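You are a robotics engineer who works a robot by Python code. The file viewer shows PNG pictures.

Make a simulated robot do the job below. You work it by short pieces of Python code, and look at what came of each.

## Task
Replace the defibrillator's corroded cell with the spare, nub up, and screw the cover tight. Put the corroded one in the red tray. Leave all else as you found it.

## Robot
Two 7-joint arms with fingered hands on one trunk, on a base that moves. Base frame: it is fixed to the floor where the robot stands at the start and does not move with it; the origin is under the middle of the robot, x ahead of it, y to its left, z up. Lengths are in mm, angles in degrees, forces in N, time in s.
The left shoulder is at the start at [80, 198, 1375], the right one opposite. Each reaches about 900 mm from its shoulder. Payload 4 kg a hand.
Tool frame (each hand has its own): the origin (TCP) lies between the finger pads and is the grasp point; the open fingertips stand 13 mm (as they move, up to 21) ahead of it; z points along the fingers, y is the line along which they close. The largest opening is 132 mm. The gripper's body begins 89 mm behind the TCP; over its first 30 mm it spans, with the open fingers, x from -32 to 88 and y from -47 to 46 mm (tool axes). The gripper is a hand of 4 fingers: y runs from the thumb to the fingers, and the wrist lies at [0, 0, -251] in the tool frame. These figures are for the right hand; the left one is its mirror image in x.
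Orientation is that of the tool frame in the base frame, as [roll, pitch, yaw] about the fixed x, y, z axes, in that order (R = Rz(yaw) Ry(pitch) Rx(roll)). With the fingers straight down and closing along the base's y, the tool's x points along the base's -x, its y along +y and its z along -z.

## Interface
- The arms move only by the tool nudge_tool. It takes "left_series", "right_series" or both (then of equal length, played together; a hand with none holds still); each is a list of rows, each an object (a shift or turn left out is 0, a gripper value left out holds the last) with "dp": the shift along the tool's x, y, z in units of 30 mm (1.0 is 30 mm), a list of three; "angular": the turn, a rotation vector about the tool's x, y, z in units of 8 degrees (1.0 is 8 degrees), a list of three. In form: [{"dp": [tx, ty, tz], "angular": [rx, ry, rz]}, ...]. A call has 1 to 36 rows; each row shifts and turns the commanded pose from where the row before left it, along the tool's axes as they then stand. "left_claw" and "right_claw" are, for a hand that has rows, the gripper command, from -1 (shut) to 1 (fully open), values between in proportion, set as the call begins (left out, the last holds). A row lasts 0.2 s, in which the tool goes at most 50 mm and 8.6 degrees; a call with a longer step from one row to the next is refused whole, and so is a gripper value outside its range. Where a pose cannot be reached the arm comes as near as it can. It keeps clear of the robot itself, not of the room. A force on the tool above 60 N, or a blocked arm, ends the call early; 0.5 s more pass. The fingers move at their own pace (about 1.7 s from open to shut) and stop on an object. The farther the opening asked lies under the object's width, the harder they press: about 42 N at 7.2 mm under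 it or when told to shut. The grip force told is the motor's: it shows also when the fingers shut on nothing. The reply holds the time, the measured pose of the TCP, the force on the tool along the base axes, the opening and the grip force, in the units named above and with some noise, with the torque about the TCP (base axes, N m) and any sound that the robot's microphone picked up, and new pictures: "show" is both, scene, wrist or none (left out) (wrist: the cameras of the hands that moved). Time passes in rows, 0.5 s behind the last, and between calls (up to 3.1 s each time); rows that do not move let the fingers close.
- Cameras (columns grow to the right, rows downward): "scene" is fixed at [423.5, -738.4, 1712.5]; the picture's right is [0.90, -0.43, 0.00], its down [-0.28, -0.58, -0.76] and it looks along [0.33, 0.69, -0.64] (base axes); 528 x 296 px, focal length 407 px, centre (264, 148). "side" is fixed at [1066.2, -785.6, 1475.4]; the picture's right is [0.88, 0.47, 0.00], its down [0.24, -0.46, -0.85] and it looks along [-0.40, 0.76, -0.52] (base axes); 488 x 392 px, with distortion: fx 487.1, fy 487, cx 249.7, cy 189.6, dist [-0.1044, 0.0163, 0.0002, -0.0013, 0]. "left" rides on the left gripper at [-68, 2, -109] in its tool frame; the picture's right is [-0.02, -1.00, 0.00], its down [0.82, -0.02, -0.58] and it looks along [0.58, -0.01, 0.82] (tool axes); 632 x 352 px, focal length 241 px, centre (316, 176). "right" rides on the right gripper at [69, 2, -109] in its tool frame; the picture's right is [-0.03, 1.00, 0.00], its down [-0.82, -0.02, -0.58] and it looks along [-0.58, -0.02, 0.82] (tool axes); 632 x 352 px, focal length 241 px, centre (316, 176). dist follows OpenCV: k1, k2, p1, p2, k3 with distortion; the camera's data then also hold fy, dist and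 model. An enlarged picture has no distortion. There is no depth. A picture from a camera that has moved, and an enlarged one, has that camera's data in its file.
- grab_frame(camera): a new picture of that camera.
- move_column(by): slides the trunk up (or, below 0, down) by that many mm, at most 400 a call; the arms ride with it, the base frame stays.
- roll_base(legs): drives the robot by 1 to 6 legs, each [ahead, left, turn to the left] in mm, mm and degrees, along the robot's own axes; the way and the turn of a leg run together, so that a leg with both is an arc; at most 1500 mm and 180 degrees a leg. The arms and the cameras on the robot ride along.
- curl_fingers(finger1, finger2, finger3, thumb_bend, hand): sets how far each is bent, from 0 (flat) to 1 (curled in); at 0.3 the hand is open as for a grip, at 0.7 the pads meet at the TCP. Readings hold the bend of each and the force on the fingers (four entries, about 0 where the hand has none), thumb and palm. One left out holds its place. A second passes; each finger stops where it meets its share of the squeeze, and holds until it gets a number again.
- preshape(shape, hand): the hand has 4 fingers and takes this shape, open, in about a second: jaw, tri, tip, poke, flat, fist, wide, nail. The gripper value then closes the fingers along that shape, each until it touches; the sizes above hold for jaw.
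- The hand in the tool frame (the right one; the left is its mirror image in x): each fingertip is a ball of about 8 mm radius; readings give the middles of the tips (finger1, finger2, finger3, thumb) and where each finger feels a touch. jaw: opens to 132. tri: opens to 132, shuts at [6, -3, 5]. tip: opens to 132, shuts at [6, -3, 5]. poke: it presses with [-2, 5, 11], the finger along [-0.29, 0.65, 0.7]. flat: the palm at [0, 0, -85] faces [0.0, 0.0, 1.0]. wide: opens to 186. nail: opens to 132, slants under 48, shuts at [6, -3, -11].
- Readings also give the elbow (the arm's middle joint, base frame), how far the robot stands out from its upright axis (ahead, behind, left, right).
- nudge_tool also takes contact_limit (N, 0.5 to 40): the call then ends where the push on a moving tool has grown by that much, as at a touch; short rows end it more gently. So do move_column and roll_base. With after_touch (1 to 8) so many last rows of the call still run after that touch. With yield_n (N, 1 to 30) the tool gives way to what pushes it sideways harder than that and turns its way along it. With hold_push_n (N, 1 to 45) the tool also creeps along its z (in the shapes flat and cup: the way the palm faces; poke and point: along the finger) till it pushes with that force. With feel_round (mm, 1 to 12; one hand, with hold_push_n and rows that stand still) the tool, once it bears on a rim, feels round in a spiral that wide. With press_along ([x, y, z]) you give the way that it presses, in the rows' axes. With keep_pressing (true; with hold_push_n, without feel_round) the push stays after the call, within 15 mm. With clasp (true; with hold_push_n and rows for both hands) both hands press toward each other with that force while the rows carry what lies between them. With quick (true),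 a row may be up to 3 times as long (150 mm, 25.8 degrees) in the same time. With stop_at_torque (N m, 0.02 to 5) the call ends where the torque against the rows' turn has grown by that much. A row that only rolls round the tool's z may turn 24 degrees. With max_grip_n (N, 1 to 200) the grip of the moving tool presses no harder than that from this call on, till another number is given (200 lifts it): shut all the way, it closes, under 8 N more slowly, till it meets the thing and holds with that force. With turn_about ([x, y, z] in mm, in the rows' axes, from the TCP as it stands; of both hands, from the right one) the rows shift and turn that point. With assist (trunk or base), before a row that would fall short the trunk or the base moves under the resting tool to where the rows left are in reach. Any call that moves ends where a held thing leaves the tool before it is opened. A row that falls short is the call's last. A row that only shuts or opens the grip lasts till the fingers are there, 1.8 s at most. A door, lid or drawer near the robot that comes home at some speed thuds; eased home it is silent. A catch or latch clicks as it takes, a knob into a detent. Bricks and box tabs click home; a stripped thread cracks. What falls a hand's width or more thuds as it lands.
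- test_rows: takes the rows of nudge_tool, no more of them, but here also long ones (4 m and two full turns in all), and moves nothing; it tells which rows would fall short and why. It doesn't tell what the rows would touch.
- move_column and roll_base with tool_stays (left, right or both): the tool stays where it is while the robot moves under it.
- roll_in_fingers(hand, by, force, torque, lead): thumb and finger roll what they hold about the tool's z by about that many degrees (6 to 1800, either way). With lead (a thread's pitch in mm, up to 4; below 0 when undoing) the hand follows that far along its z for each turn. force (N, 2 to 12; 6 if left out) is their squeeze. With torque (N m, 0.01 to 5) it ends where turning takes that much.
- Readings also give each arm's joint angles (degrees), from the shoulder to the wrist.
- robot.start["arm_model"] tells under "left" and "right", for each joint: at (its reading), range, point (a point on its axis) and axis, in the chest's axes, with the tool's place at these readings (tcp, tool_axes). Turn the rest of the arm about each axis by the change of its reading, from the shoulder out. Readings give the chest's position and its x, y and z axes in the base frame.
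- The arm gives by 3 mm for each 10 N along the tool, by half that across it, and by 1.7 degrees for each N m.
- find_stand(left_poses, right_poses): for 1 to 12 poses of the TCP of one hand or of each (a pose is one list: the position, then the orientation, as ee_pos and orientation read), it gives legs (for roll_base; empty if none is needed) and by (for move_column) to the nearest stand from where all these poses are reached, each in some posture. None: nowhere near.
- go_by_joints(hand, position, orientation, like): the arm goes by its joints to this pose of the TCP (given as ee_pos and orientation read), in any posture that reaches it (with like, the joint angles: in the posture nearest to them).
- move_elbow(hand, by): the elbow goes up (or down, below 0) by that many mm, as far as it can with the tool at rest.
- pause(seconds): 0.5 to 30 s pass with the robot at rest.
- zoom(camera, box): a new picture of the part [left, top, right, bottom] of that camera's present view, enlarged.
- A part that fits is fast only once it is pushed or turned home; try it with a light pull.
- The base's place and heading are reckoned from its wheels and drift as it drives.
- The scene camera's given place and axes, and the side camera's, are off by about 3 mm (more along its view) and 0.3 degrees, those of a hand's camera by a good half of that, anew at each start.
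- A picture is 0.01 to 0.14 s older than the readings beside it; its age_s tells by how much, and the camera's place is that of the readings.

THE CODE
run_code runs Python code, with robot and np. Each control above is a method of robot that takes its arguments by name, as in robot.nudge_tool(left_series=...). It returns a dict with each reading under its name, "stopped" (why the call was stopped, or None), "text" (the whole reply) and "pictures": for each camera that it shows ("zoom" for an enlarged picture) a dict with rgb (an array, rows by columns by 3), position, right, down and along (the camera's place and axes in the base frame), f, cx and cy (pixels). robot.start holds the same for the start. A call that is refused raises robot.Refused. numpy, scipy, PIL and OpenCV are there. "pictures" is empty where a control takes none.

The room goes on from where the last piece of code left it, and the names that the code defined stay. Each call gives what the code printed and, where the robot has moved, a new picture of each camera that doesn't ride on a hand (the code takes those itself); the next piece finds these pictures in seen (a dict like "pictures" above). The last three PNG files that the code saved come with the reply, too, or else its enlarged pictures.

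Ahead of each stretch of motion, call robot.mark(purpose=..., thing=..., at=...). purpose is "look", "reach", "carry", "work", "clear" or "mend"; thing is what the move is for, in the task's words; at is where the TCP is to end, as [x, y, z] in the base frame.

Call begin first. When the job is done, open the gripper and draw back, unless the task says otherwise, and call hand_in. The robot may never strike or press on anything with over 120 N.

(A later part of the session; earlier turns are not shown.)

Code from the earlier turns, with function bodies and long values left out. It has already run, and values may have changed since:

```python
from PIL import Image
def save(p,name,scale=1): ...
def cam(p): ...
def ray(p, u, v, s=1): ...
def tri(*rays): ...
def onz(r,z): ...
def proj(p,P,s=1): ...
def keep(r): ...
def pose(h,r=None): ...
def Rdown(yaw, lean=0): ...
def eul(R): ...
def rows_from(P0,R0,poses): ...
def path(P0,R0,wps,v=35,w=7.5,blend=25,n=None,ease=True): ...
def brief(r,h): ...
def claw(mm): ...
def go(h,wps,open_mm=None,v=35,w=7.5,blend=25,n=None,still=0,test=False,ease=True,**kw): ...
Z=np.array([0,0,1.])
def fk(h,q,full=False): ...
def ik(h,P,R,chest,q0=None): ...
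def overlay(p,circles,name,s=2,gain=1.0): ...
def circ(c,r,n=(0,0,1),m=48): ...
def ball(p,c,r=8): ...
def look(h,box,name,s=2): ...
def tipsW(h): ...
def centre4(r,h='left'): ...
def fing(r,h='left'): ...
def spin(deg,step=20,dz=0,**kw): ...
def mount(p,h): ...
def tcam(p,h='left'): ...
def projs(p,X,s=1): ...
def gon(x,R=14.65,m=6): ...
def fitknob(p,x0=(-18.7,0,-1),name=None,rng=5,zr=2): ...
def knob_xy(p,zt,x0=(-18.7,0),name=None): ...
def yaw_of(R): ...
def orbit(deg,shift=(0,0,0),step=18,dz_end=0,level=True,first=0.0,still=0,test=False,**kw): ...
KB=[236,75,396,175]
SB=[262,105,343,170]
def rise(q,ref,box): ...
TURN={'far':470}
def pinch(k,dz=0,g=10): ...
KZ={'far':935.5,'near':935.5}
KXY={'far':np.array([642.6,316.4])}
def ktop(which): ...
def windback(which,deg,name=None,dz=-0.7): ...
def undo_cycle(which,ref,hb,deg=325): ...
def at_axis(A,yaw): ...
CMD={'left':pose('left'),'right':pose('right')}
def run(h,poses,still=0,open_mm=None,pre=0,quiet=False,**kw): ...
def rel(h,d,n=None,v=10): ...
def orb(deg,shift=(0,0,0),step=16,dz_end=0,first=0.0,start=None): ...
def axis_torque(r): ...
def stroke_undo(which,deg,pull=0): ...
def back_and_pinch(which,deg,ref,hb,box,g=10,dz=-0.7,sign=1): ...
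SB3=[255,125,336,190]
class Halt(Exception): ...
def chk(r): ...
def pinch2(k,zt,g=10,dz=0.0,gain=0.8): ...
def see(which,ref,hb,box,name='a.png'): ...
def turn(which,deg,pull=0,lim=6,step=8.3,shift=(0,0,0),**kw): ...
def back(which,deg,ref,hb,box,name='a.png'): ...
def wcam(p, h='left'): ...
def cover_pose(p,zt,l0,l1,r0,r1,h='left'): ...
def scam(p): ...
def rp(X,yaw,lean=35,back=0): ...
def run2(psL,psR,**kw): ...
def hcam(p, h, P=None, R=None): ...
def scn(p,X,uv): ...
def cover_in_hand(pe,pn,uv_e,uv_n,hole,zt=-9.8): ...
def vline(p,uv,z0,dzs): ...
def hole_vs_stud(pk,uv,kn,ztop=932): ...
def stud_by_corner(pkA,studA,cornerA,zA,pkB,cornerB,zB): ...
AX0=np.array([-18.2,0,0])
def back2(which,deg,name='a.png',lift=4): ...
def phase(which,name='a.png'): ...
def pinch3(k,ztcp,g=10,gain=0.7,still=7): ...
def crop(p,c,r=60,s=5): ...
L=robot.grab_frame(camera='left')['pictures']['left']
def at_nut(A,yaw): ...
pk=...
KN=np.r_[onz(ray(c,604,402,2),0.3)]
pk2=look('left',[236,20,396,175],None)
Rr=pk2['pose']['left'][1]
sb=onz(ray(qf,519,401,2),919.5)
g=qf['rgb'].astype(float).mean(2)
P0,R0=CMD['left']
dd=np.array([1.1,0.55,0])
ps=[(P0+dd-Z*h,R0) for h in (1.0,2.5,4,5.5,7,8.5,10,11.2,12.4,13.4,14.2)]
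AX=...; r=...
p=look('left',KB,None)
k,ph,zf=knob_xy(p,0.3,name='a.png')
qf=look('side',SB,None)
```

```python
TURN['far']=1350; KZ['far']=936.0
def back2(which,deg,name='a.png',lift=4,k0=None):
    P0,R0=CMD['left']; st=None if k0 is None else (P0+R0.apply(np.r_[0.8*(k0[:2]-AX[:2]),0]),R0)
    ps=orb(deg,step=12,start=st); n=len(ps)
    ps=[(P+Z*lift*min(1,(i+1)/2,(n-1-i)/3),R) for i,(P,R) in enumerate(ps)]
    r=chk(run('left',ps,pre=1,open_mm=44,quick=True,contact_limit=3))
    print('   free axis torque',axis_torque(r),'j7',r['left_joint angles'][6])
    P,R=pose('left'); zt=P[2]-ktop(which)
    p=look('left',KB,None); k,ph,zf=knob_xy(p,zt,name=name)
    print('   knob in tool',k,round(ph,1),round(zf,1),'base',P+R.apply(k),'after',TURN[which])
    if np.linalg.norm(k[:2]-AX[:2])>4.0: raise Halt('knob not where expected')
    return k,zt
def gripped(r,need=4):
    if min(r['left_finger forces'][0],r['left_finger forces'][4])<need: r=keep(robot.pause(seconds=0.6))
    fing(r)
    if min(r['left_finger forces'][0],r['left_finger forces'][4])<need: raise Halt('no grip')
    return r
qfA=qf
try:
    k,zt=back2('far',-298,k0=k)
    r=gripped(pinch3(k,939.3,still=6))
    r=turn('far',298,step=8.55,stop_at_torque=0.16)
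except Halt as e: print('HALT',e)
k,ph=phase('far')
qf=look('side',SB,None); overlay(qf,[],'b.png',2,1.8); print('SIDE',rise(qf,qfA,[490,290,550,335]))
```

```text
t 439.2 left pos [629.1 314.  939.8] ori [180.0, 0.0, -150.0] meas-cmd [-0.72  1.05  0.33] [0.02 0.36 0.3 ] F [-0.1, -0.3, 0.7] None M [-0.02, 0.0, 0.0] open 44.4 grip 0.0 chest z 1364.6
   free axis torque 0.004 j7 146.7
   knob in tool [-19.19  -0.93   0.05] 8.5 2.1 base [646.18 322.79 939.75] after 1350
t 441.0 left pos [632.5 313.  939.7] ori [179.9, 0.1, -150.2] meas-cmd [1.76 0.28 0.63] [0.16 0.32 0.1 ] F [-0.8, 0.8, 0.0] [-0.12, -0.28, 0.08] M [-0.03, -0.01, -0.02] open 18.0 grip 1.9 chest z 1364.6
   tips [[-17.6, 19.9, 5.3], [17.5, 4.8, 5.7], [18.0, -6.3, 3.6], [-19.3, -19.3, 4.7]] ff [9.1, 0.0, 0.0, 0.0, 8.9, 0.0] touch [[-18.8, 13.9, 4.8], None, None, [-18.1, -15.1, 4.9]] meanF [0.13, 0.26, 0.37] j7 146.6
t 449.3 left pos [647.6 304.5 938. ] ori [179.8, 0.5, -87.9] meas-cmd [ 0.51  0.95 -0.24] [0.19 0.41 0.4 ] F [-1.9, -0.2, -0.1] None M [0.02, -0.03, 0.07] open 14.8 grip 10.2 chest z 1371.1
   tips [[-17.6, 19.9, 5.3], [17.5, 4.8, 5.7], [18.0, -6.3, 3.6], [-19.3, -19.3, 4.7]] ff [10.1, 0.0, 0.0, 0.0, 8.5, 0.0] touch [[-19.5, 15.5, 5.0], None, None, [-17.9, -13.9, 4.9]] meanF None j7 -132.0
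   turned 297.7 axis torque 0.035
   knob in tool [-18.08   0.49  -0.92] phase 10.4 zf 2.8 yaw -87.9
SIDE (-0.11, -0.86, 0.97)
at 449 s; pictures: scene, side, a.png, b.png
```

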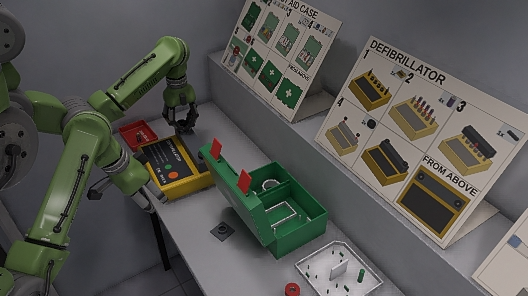

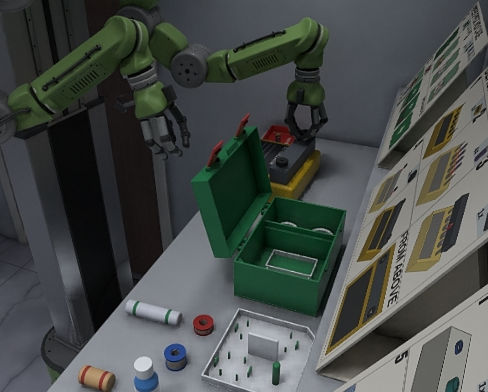

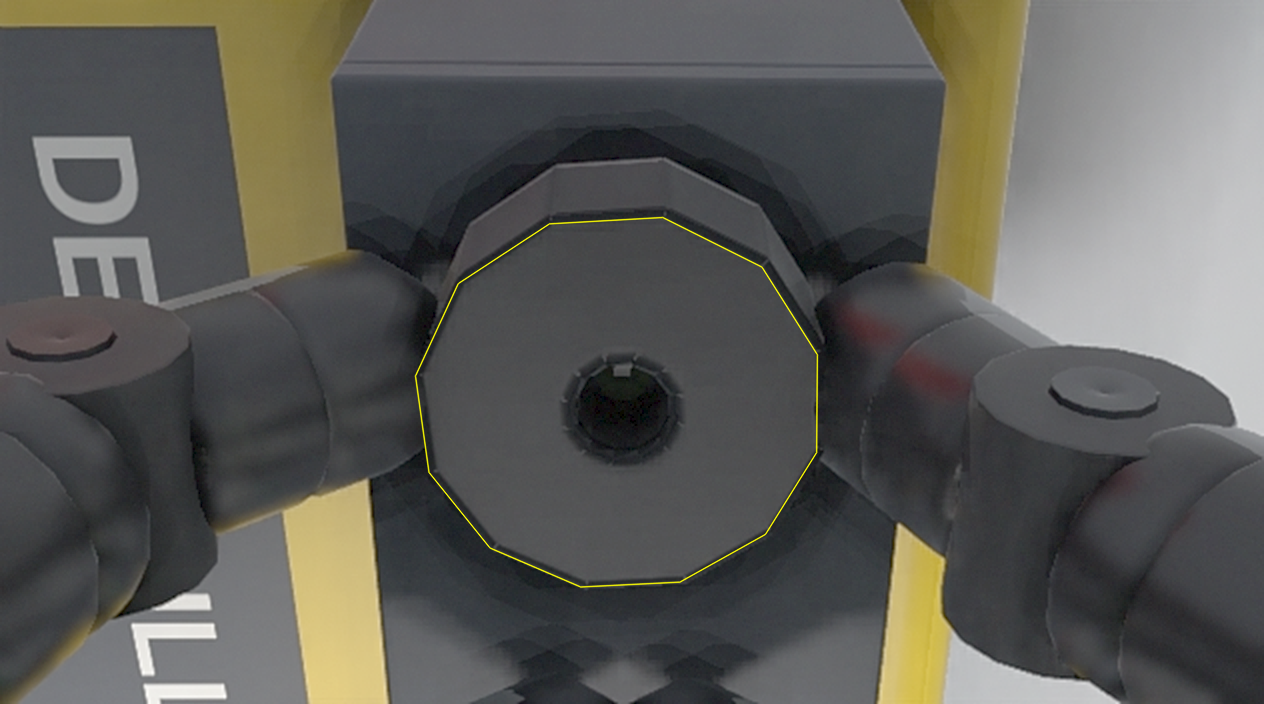

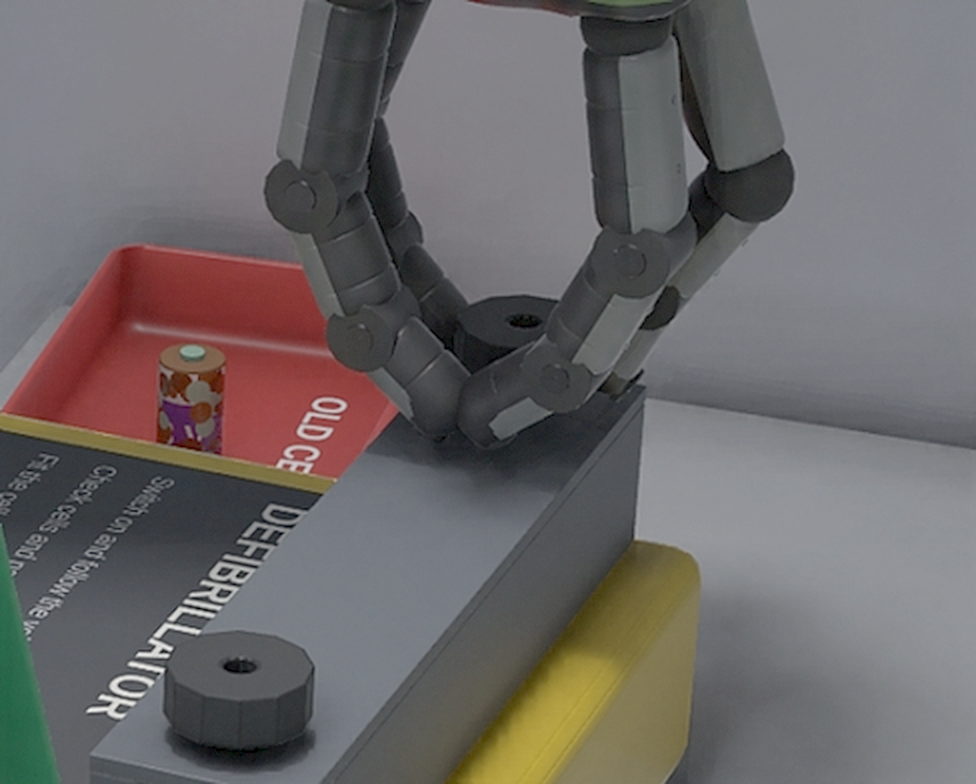

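```python
try:
    for zt_ in (938.6,938.2):
        k,zt=back2('far',-298)
        r=gripped(pinch3(k,zt_,still=6))
        r=turn('far',298,step=8.55,stop_at_torque=0.16)
        qf=look('side',SB,None); print('SIDE',rise(qf,qfA,[490,290,550,335]))
except Halt as e: print('HALT',e)
k,ph=phase('far'); print(TURN)
qf=look('side',SB,None); overlay(qf,[],'b.png',2,1.8)
```

```text
t 456.1 left pos [632.7 314.7 939.6] ori [-179.8, 0.1, -150.0] meas-cmd [1.96 1.98 1.36] [-0.1   0.17  0.3 ] F [-0.9, 0.8, 0.0] None M [-0.04, 0.01, 0.01] open 43.5 grip 0.0 chest z 1364.4
   free axis torque -0.011 j7 144.1
   knob in tool [-17.74  -0.48   0.68] 8.1 1.3 base [648.31 323.16 938.96] after 1052.3
t 458.6 left pos [630.3 313.3 938.9] ori [-179.6, 0.2, -150.3] meas-cmd [-0.33  1.02  1.46] [-0.22 -0.01 -0.  ] F [0.5, 0.1, -0.8] [0.38, -0.37, 0.03] M [-0.02, 0.02, 0.01] open 16.6 grip 10.0 chest z 1362.1
   tips [[-18.3, 21.1, 5.4], [18.3, 4.8, 4.4], [18.2, -5.1, 3.4], [-18.7, -18.2, 4.6]] ff [7.8, 0.0, 0.0, 0.0, 8.6, 0.1] touch [[-19.2, 14.8, 5.1], None, None, [-18.1, -14.2, 5.0]] meanF [0.38, -0.37, 0.03] j7 144.9
t 466.3 left pos [648.8 304.7 937.9] ori [180.0, 0.6, -88.1] meas-cmd [1.82 1.6  1.28] [0.29 0.21 0.2 ] F [-0.2, 0.6, 0.3] None M [-0.03, 0.02, 0.04] open 16.3 grip 9.6 chest z 1366.2
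   tips [[-18.3, 21.1, 5.4], [18.3, 4.8, 4.4], [18.2, -5.1, 3.4], [-18.6, -19.5, 4.8]] ff [8.4, 0.1, 0.0, 0.0, 8.5, 0.1] touch [[-19.4, 16.6, 5.6], None, None, [-18.1, -14.0, 4.9]] meanF None j7 -131.6
   turned 297.8 axis torque 0.037
SIDE (-0.22, -1.71, 0.99)
t 473.4 left pos [630.8 313.6 939.4] ori [180.0, 0.1, -149.5] meas-cmd [0.17 1.32 2.78] [0.07 0.27 0.8 ] F [0.5, -0.2, -0.7] None M [-0.02, -0.02, 0.04] open 43.5 grip 0.1 chest z 1362.4
   free axis torque 0.048 j7 145.2
   knob in tool [-17.82  -0.39   1.3 ] 8.2 1.5 base [646.35 322.3  938.13] after 754.5
t 475.3 left pos [631.4 312.8 936.7] ori [179.9, 0.1, -149.5] meas-cmd [0.86 0.9  1.04] [0.16 0.32 0.8 ] F [-0.9, 0.1, -0.3] [0.01, 0.08, -0.03] M [-0.04, 0.01, -0.01] open 19.7 grip 0.0 chest z 1359.5
   tips [[-18.6, 19.8, 5.2], [17.7, 7.6, 5.4], [17.3, -4.2, 5.0], [-18.1, -21.3, 4.0]] ff [5.5, 0.1, 0.0, 0.0, 5.1, 0.0] touch [[-18.8, 13.8, 5.5], None, None, [-18.2, -15.7, 4.8]] meanF [-0.38, 0.47, 0.01] j7 145.7
t 483.5 left pos [647.5 303.2 937. ] ori [179.8, 0.5, -87.6] meas-cmd [0.61 0.47 2.17] [0.19 0.41 0.7 ] F [-3.2, -1.7, 0.9] None M [-0.03, 0.04, 0.07] open 17.0 grip 10.0 chest z 1365.5
   tips [[-18.6, 19.8, 5.2], [17.7, 7.6, 5.4], [17.3, -4.2, 5.0], [-17.5, -19.1, 3.7]] ff [10.6, 0.0, 0.1, 0.0, 7.0, 0.0] touch [[-19.0, 15.1, 4.8], None, None, [-17.5, -14.8, 5.3]] meanF None j7 -131.8
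   turned 298.1 axis torque 0.011
SIDE (-0.44, -2.44, 0.95)
   knob in tool [-18.98   0.04  -0.27] phase 7.1 zf 2.3 yaw -87.6
{'far': np.float64(456.4), 'near': np.float64(-22.39999999999999)}
at 484 s; pictures: scene, side, a.png, b.png
```

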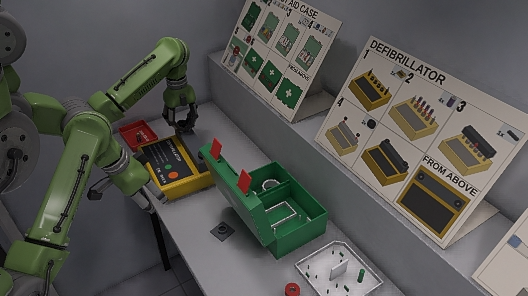

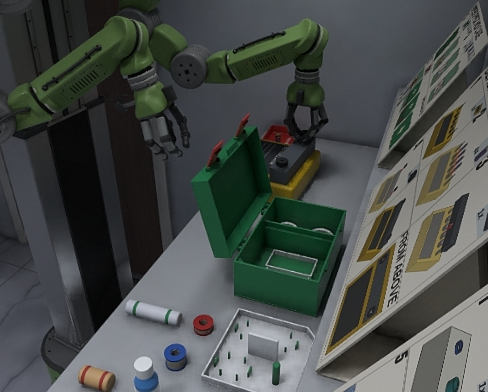

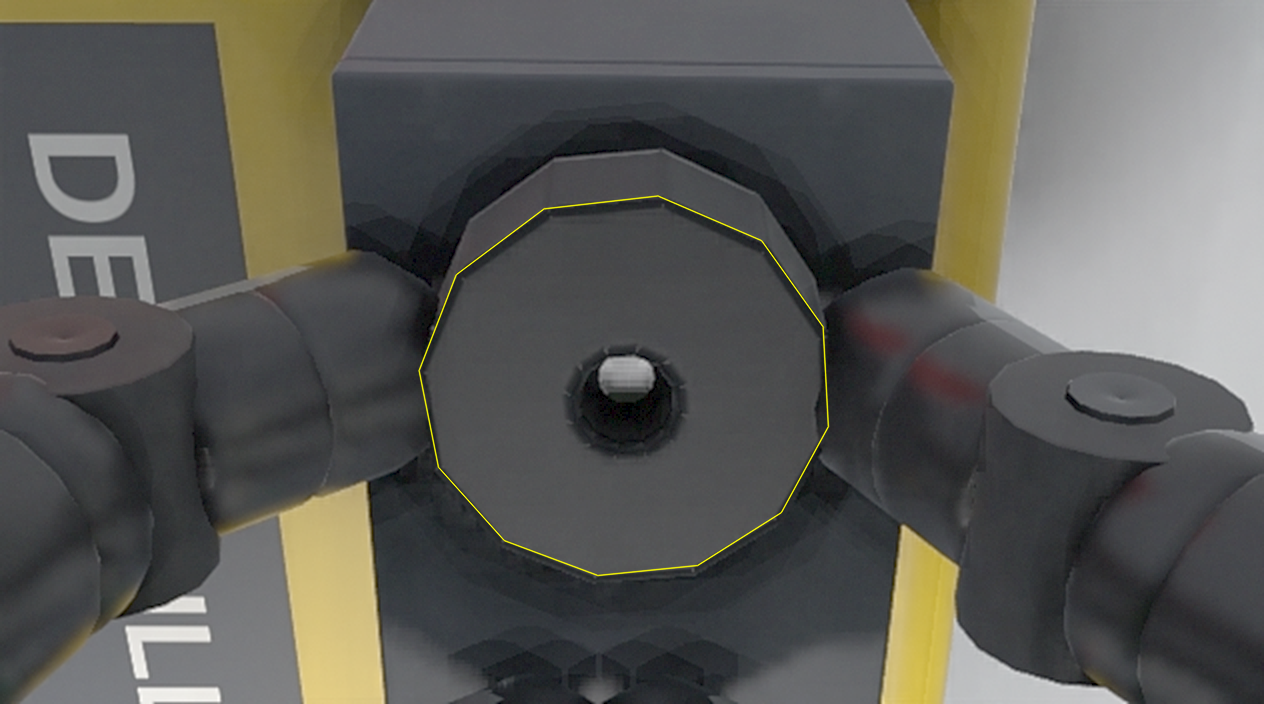

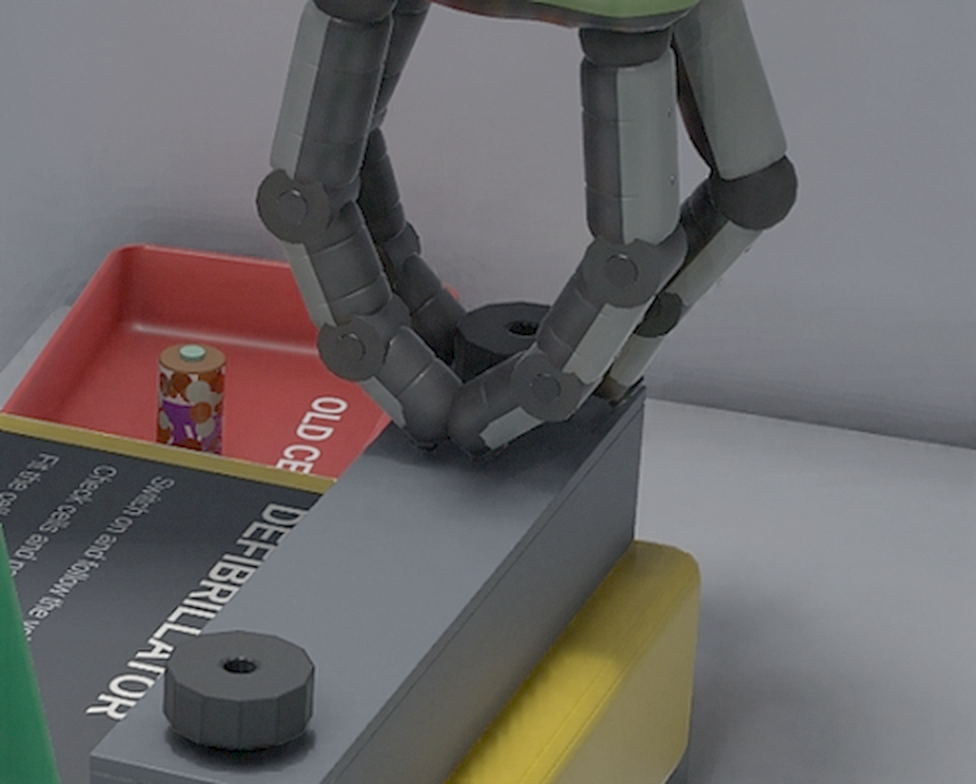

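```python
TURN['far']=380
try:
    k,zt=back2('far',-298)
    r=gripped(pinch3(k,938.3,still=6))
    r=turn('far',298,step=8.55,stop_at_torque=0.14)
except Halt as e: print('HALT',e)
k,ph=phase('far'); print(TURN)
qf=look('side',SB,None); overlay(qf,[],'b.png',2,1.8); print('SIDE',rise(qf,qfA,[490,290,550,335]))
```

```text
t 490.4 left pos [631.3 312.4 938.3] ori [-179.9, 0.1, -149.4] meas-cmd [0.76 0.5  3.47] [-0.01  0.22  0.9 ] F [-0.1, -1.4, 0.1] None M [0.0, -0.04, 0.02] open 43.9 grip 0.2 chest z 1358.5
   free axis torque 0.041 j7 145.6
   knob in tool [-17.74  -0.08   1.24] 6.1 3.7 base [646.62 321.36 937.09] after 380
t 492.7 left pos [629.7 311.8 939. ] ori [-179.9, 0.1, -149.6] meas-cmd [-0.6   0.11  4.17] [-0.01  0.22  0.7 ] F [0.1, 1.1, -0.7] [-0.13, 0.48, -0.09] M [-0.01, 0.01, 0.07] open 16.2 grip 10.3 chest z 1355.6
   tips [[-18.5, 20.0, 5.6], [18.1, 2.9, 6.3], [18.5, -6.1, 5.7], [-19.0, -20.2, 5.0]] ff [9.0, 0.0, 0.0, 0.1, 8.6, 0.1] touch [[-18.9, 15.0, 5.1], None, None, [-18.3, -13.8, 5.3]] meanF [-0.13, 0.48, -0.09] j7 146.7
t 500.3 left pos [648.  302.8 936.7] ori [-179.9, 0.4, -87.6] meas-cmd [1.36 0.28 2.7 ] [0.1 0.1 0.7] F [1.0, -0.6, 0.0] None M [-0.04, -0.02, 0.15] open 16.2 grip 9.7 chest z 1361.2
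   tips [[-18.5, 20.0, 5.6], [18.1, 2.9, 6.3], [18.5, -6.1, 5.7], [-19.4, -21.6, 5.4]] ff [9.7, 0.0, 0.0, 0.0, 10.0, 0.1] touch [[-19.0, 13.6, 5.5], None, None, [-18.7, -16.3, 4.8]] meanF None j7 -130.4
   turned 298.0 axis torque 0.168
   knob in tool [-19.44  -0.55   0.47] phase 1.6 zf 4.0 yaw -87.6
{'far': np.float64(82.0), 'near': np.float64(-22.39999999999999)}
SIDE (-0.66, -3.3, 0.95)
at 500 s; pictures: scene, side, a.png, b.png
```

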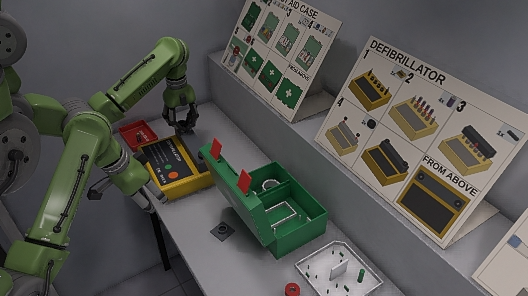

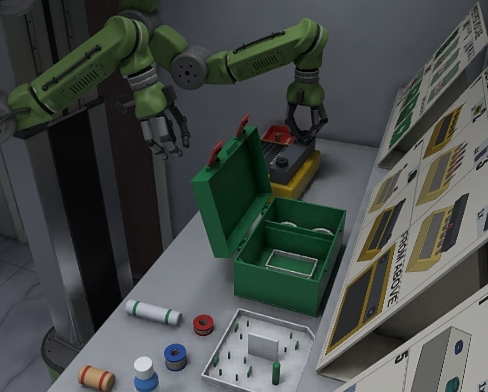

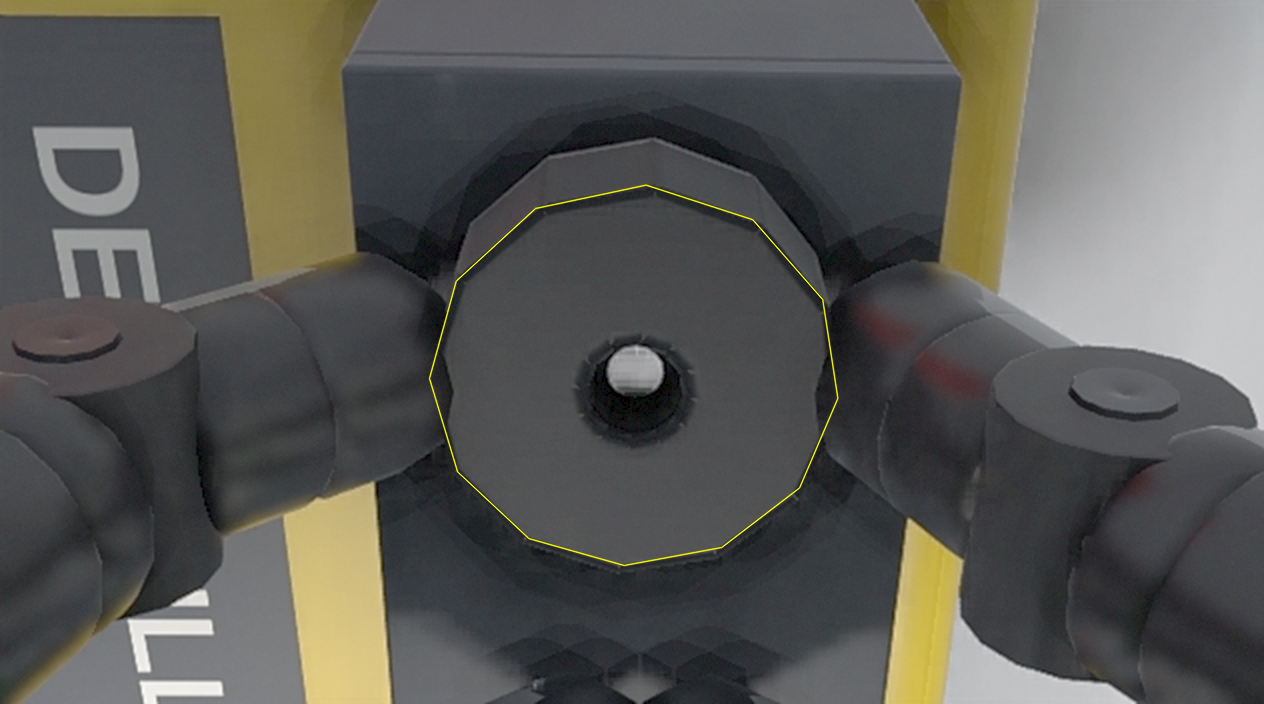

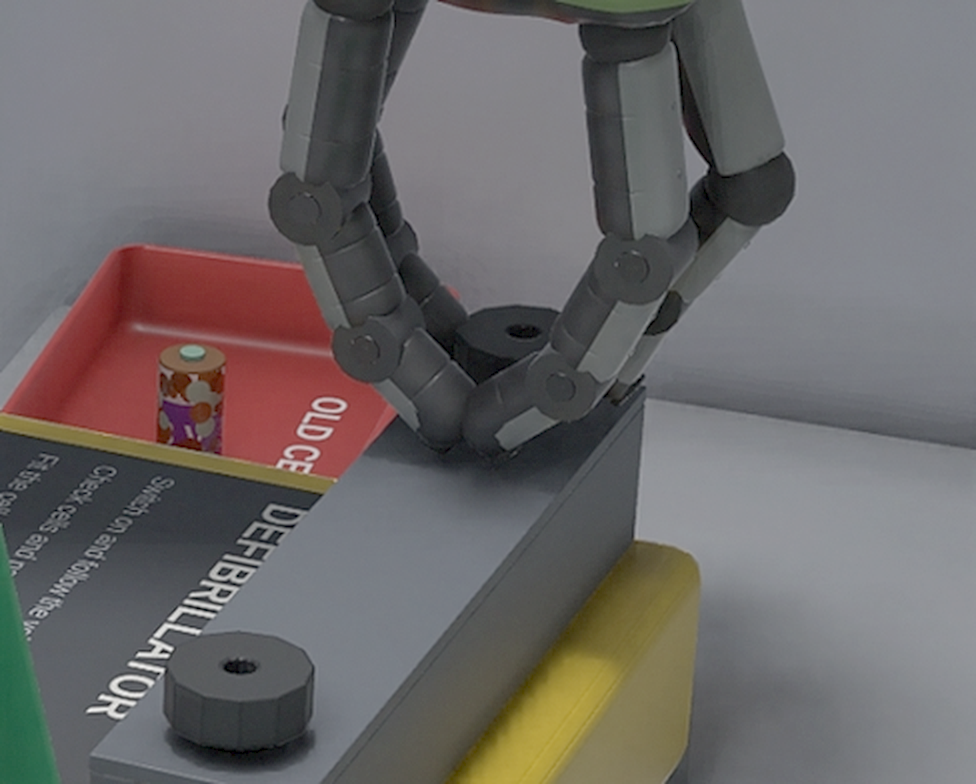

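```python
TURN['far']=0
P0,R0=CMD['left']
ps=orb(-44,step=9,shift=(0,0,0.8))
r=chk(run('left',ps,pre=2,open_mm=42,quick=True,contact_limit=3))
k,ph=phase('far')
try:
    r=gripped(pinch3(k,937.6,g=18,still=8),need=12); print(axis_torque(r))
    k1,ph1=phase('far')
    r=turn('far',60,step=2.0,stop_at_torque=0.27)
except Halt as e:
    print('HALT',e)
k2,ph2=phase('far'); print(TURN)
qf=look('side',SB,None); overlay(qf,[],'b.png',2,1.8); print('SIDE',rise(qf,qfA,[490,290,550,335]))
```

```text
t 503.4 left pos [659.9 309.2 937.6] ori [-180.0, 0.4, -43.7] meas-cmd [0.77 1.2  2.8 ] [-0.07  0.21  0.6 ] F [0.0, 0.0, -0.4] None M [0.01, -0.02, 0.02] open 41.9 grip 0.0 chest z 1361.2
   knob in tool [-17.9    0.17   1.6 ] phase 18.5 zf 1.9 yaw -43.7
t 505.9 left pos [660.  309.2 937.2] ori [-179.9, 0.4, -43.8] meas-cmd [0.8  1.44 2.4 ] [-0.    0.14  0.5 ] F [-0.8, -0.2, 0.9] [0.04, -0.06, -0.15] M [0.0, -0.03, 0.0] open 16.0 grip 18.5 chest z 1361.2
   tips [[-17.7, 20.5, 5.3], [18.1, 4.4, 4.4], [18.4, -6.4, 4.2], [-18.3, -18.9, 4.8]] ff [16.1, 0.0, 0.0, 0.0, 16.1, 0.0] touch [[-17.3, 15.4, 5.6], None, None, [-18.9, -13.9, 4.6]] meanF [0.04, -0.06, -0.15] j7 -92.9
-0.013
   knob in tool [-17.58   0.28   1.2 ] phase 19.6 zf 3.7 yaw -43.8
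t 513.4 left pos [650.5 303.4 936.9] ori [-180.0, 0.2, -77.5] meas-cmd [0. 0. 0.] [0. 0. 0.] F [-0.4, 1.2, -0.1] None M [0.0, 0.01, 0.18] open 15.5 grip 18.1 chest z 1361.2
   > stopped in row 19 (left hand): the torque grew by the amount asked; the commanded pose is now the measured one
   tips [[-17.7, 20.5, 5.3], [18.1, 4.4, 4.4], [18.4, -6.4, 4.2], [-19.4, -18.8, 4.9]] ff [17.6, 0.0, 0.0, 0.1, 18.8, 0.1] touch [[-19.3, 15.3, 5.2], None, None, [-19.4, -13.6, 5.0]] meanF None j7 -122.6
   turned 33.7 axis torque 0.178
HALT stopped in row 19 (left hand): the torque grew by the amount asked; the commanded pose is now the measured one
   knob in tool [-18.94   0.28   0.99] phase 8.0 zf 4.0 yaw -77.5
{'far': np.float64(-33.70000000000002), 'near': np.float64(-22.39999999999999)}
SIDE (0.0, -3.3, 0.96)
at 513 s; pictures: scene, side, a.png, b.png
```

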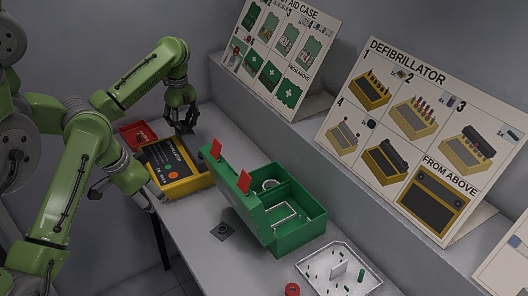

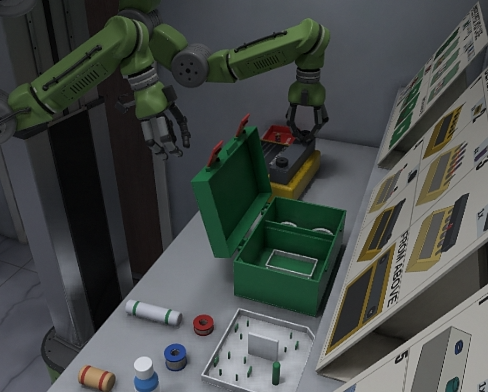

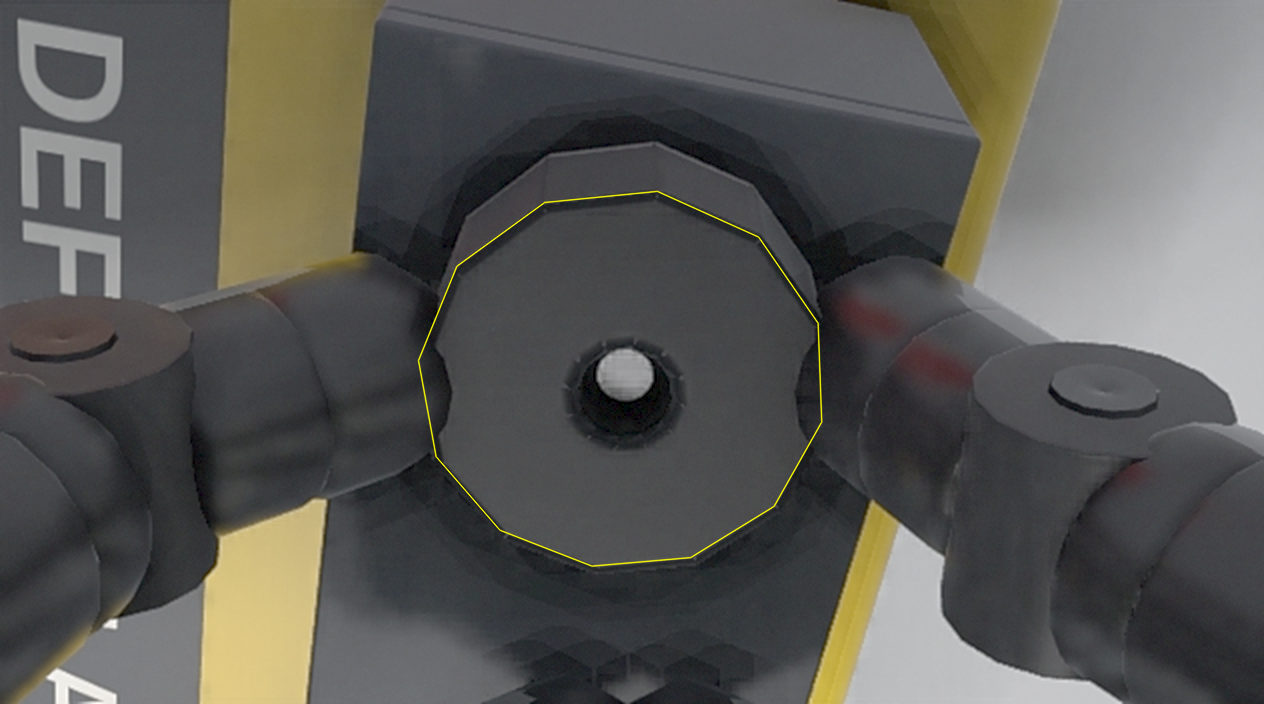

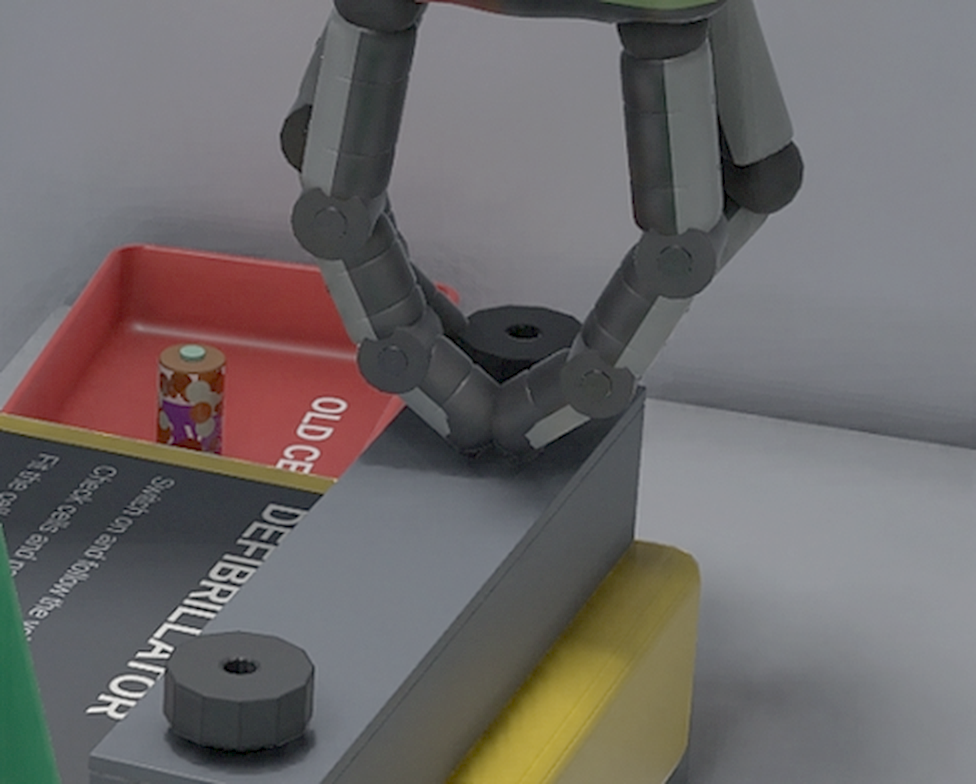

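```python
P0,R0=CMD['left']
END=np.array([560,320,1070.])
ps=path(P0,R0,[(P0+Z*50,R0),(END,Rdown(-60))],v=24,blend=22)
t=robot.test_rows(left_series=rows_from(P0,R0,ps)); print(t['text'][:200])
robot.mark(purpose='clear',thing="cover's far knob nut",at=END.tolist())
r=chk(run('left',ps,pre=3,still=1,open_mm=64)); fing(r)
qe=look('side',SB3,None); overlay(qe,[],'a.png',2,1.8)
se=look('scene',[110,105,250,215],None); overlay(se,[],'b.png',2,1.6)
L=robot.grab_frame(camera='left')['pictures']['left']; overlay(L,[],'c.png',2,1.5)
```

```text
left hand would fall short: row 7, 8, 9, 10 (row 7: joint 3, 6 at its end (1 is at the shoulder); short by 9.0 mm and 1.0 degrees; no clear posture reaches the last pose from here; it does with the ba
t 516.9 left pos [ 600.   313.  1033.8] ori [-179.9, 0.1, -67.8] meas-cmd [ 40.   -7.  -36.2] [ 0.13 -0.05 -7.8 ] F [-0.9, 0.8, 0.3] None M [-0.04, -0.02, 0.0] open 64.4 grip 0.1 chest z 1364.8
   > left hand out of reach, approached as far as the arm can: row 10 (row 10: joint 3, 6 at its end (1 is at the shoulder); short by 10.0 mm and 1.0 degrees)
Traceback (most recent call last):
  File "code124", line 7, in <module>
    r=chk(run('left',ps,pre=3,still=1,open_mm=64)); fing(r)
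  File "code46", line 4, in chk
    if r['stopped'] or 'out of reach' in r['text']: raise Halt(r['stopped'] or 'reach')
                                                    ^^^^^^^^^^^^^^^^^^^^^^^^^^^^^^^^^^^
Halt: reach
at 517 s; pictures: scene, side
```

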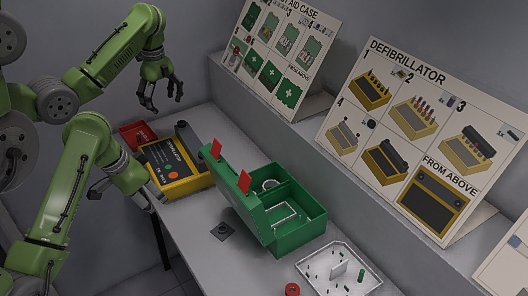

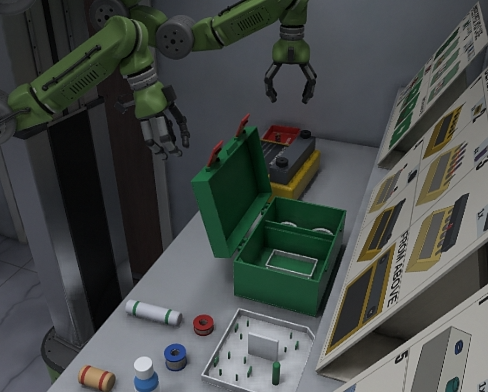

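```python
CMD['left']=pose('left')
qe=look('side',[250,112,340,202],None); overlay(qe,[],'a.png',2,1.8)
se=look('scene',[105,105,245,210],None); overlay(se,[],'b.png',2,1.6)
L=robot.grab_frame(camera='left')['pictures']['left']; overlay(L,[],'c.png',2,1.5)
```

```text
at 517 s; pictures: a.png, b.png, c.png
```

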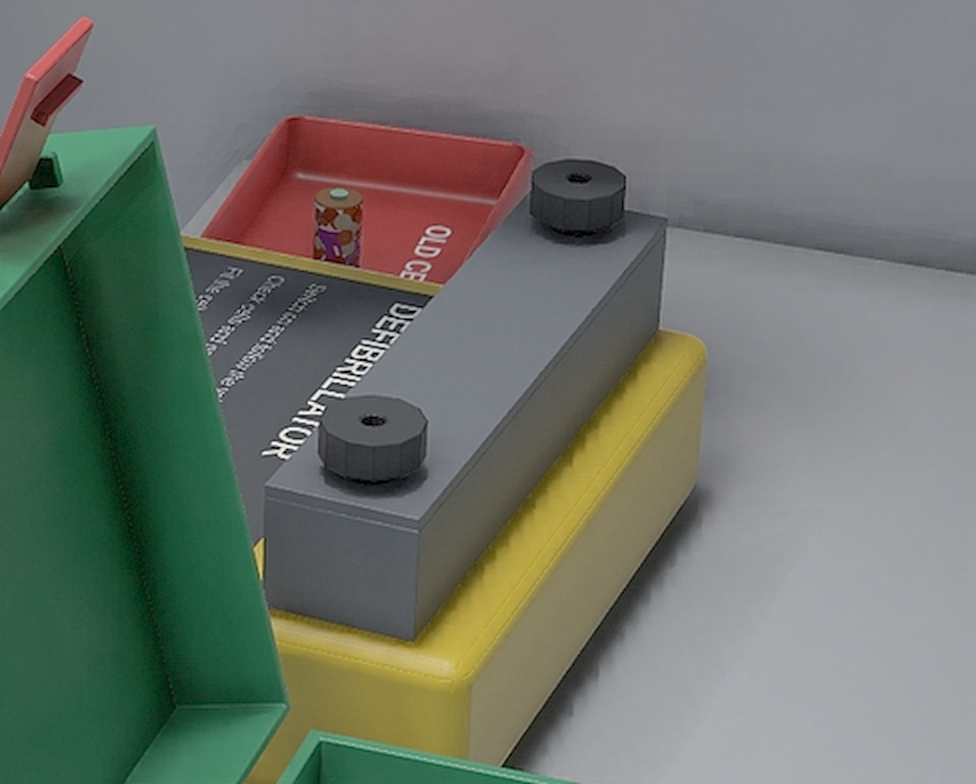

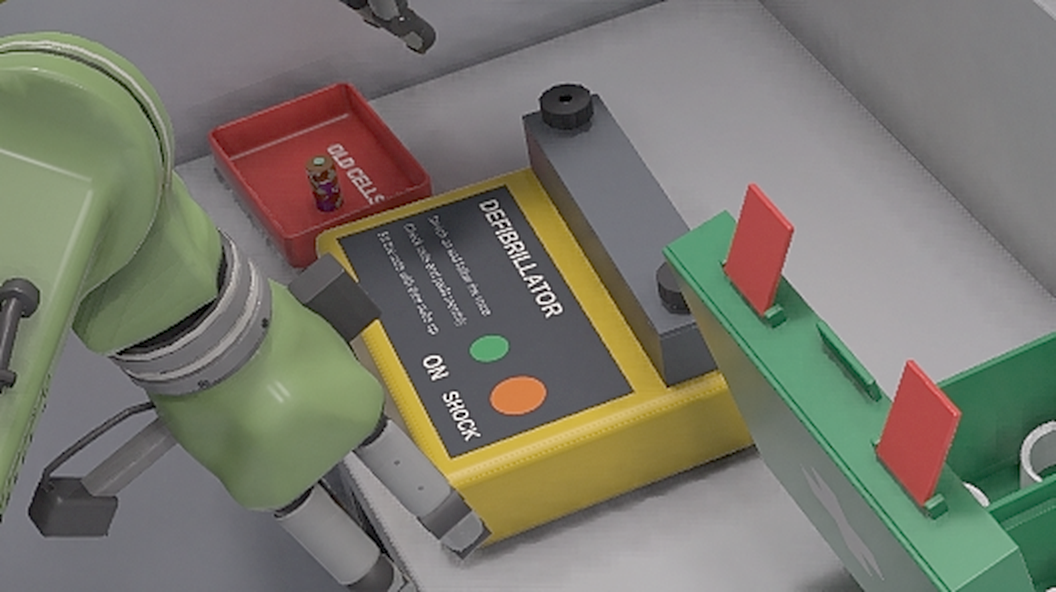

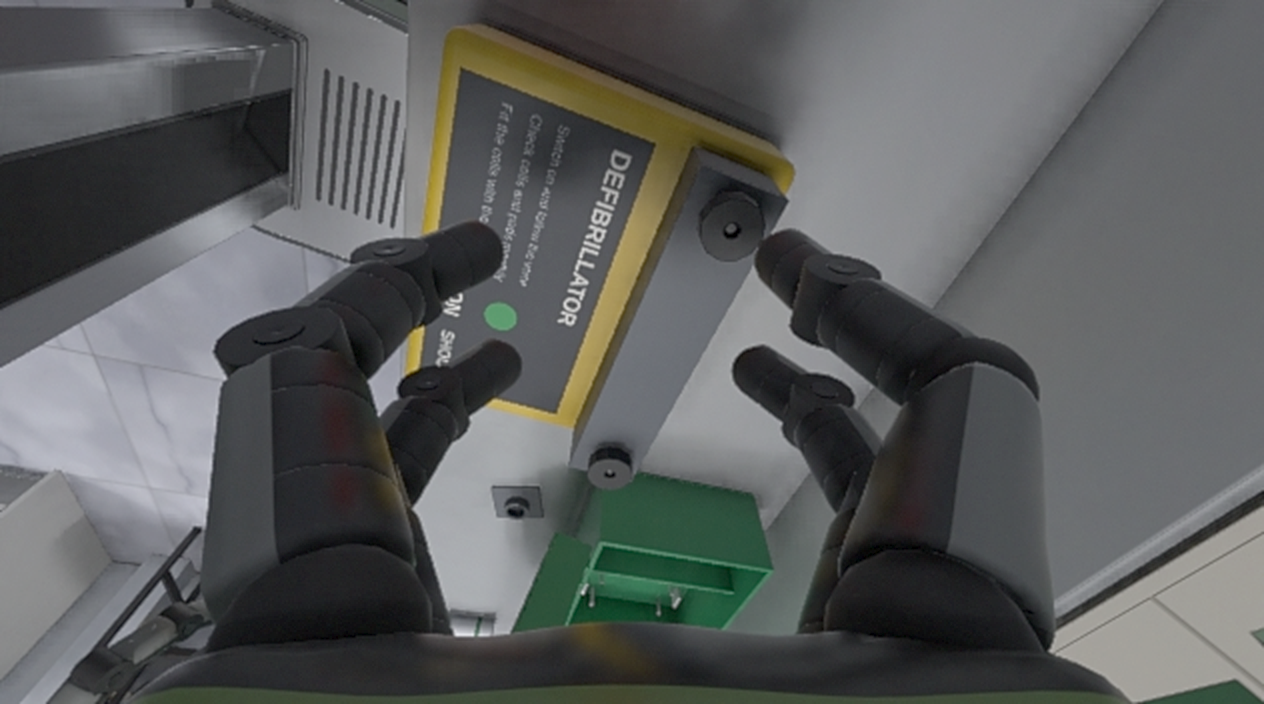

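```python
st=robot.start['pictures']; print(st.keys())
for cam,n in (('scene','a.png'),('side','b.png')):
    now=robot.grab_frame(camera=cam)['pictures'][cam]['rgb']; a=st[cam]['rgb']
    im=np.vstack([a,now]) if cam=='scene' else np.hstack([a,now])
    im=(255*(im/255.)**(1/1.4)).astype(np.uint8)
    s=2 if cam=='scene' else 1.6
    Image.fromarray(im).resize((int(im.shape[1]*s),int(im.shape[0]*s)),Image.LANCZOS).save(n)
Rr=robot.grab_frame(camera='right')['pictures']['right']; overlay(Rr,[],'c.png',2,1.4)
```

```text
dict_keys(['scene', 'right', 'left', 'side'])
at 517 s; pictures: a.png, b.png, c.png
```

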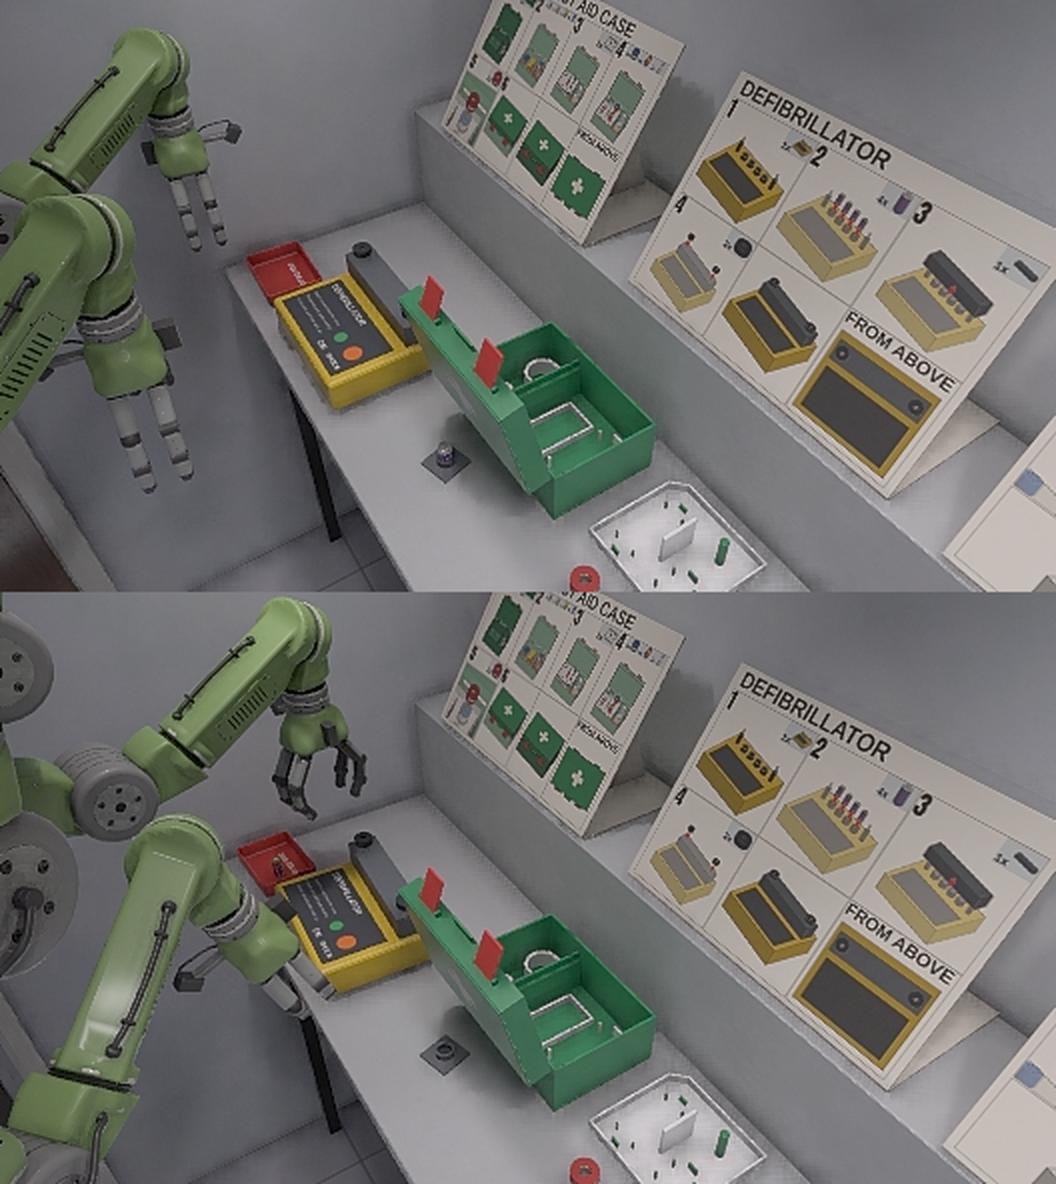

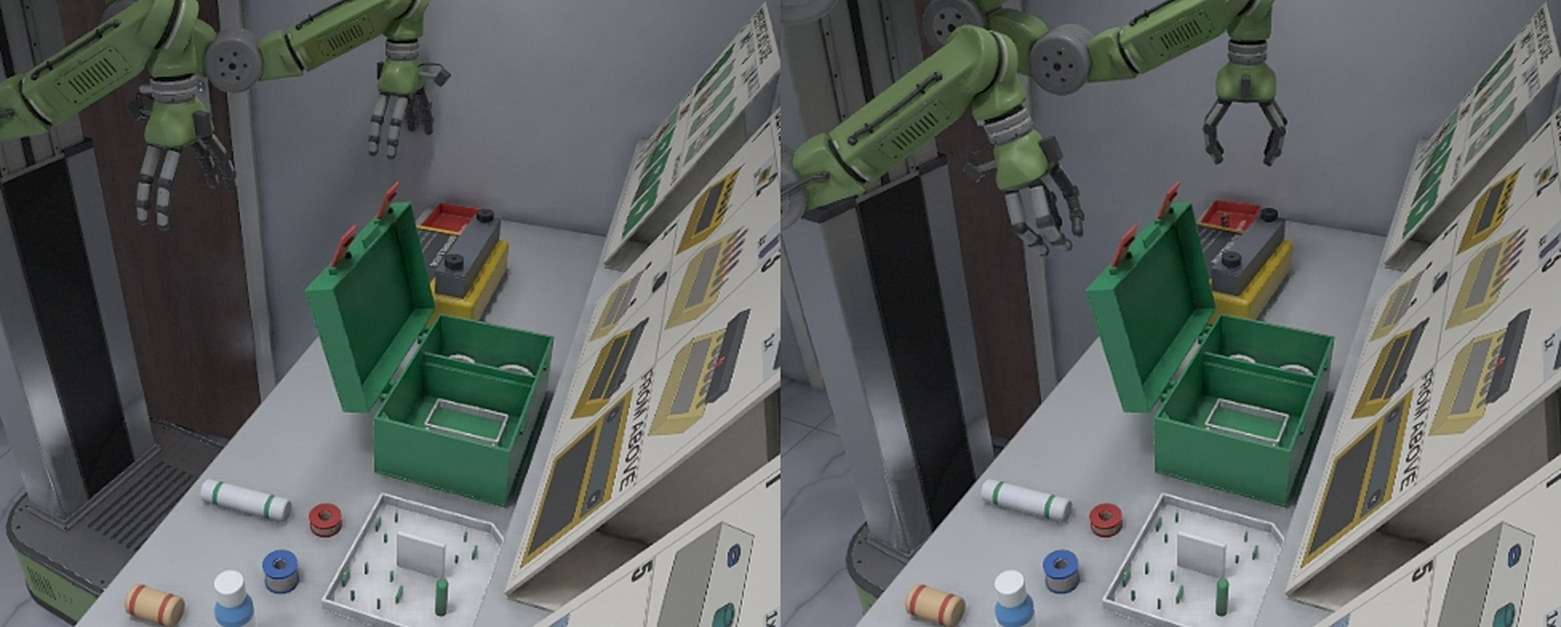

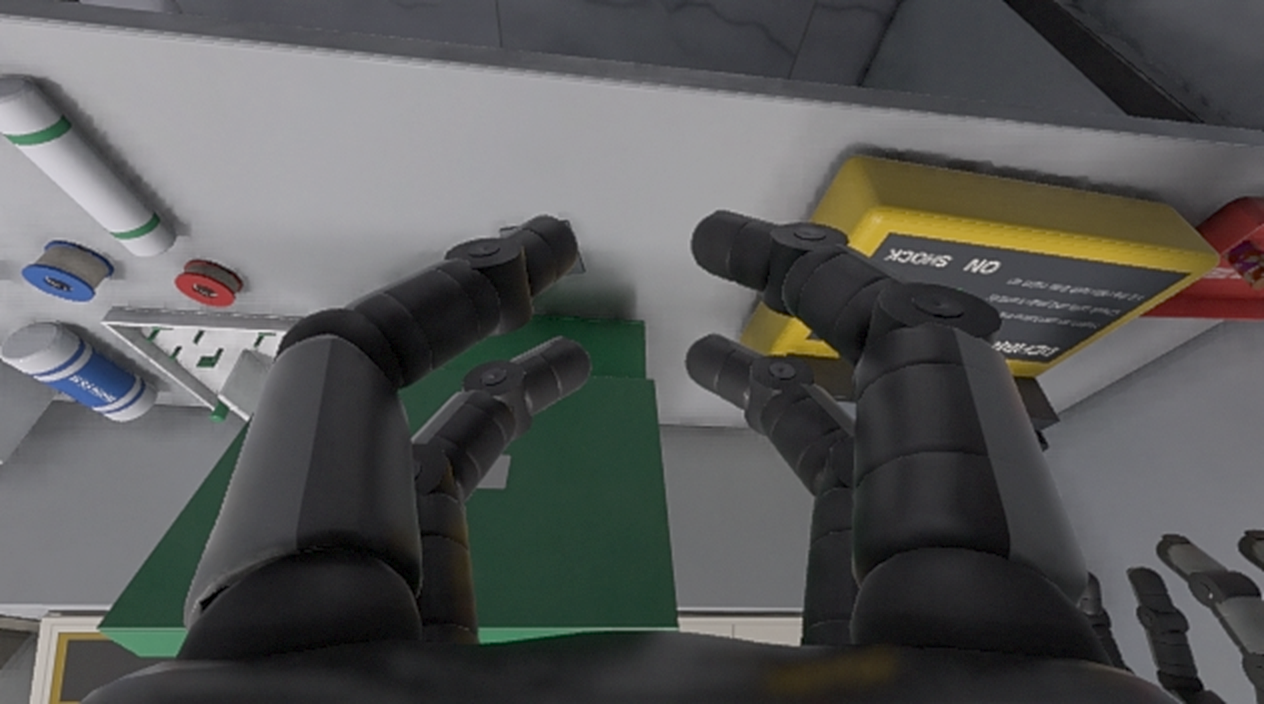

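Request:
hand_in()

```text
Handed in.
```

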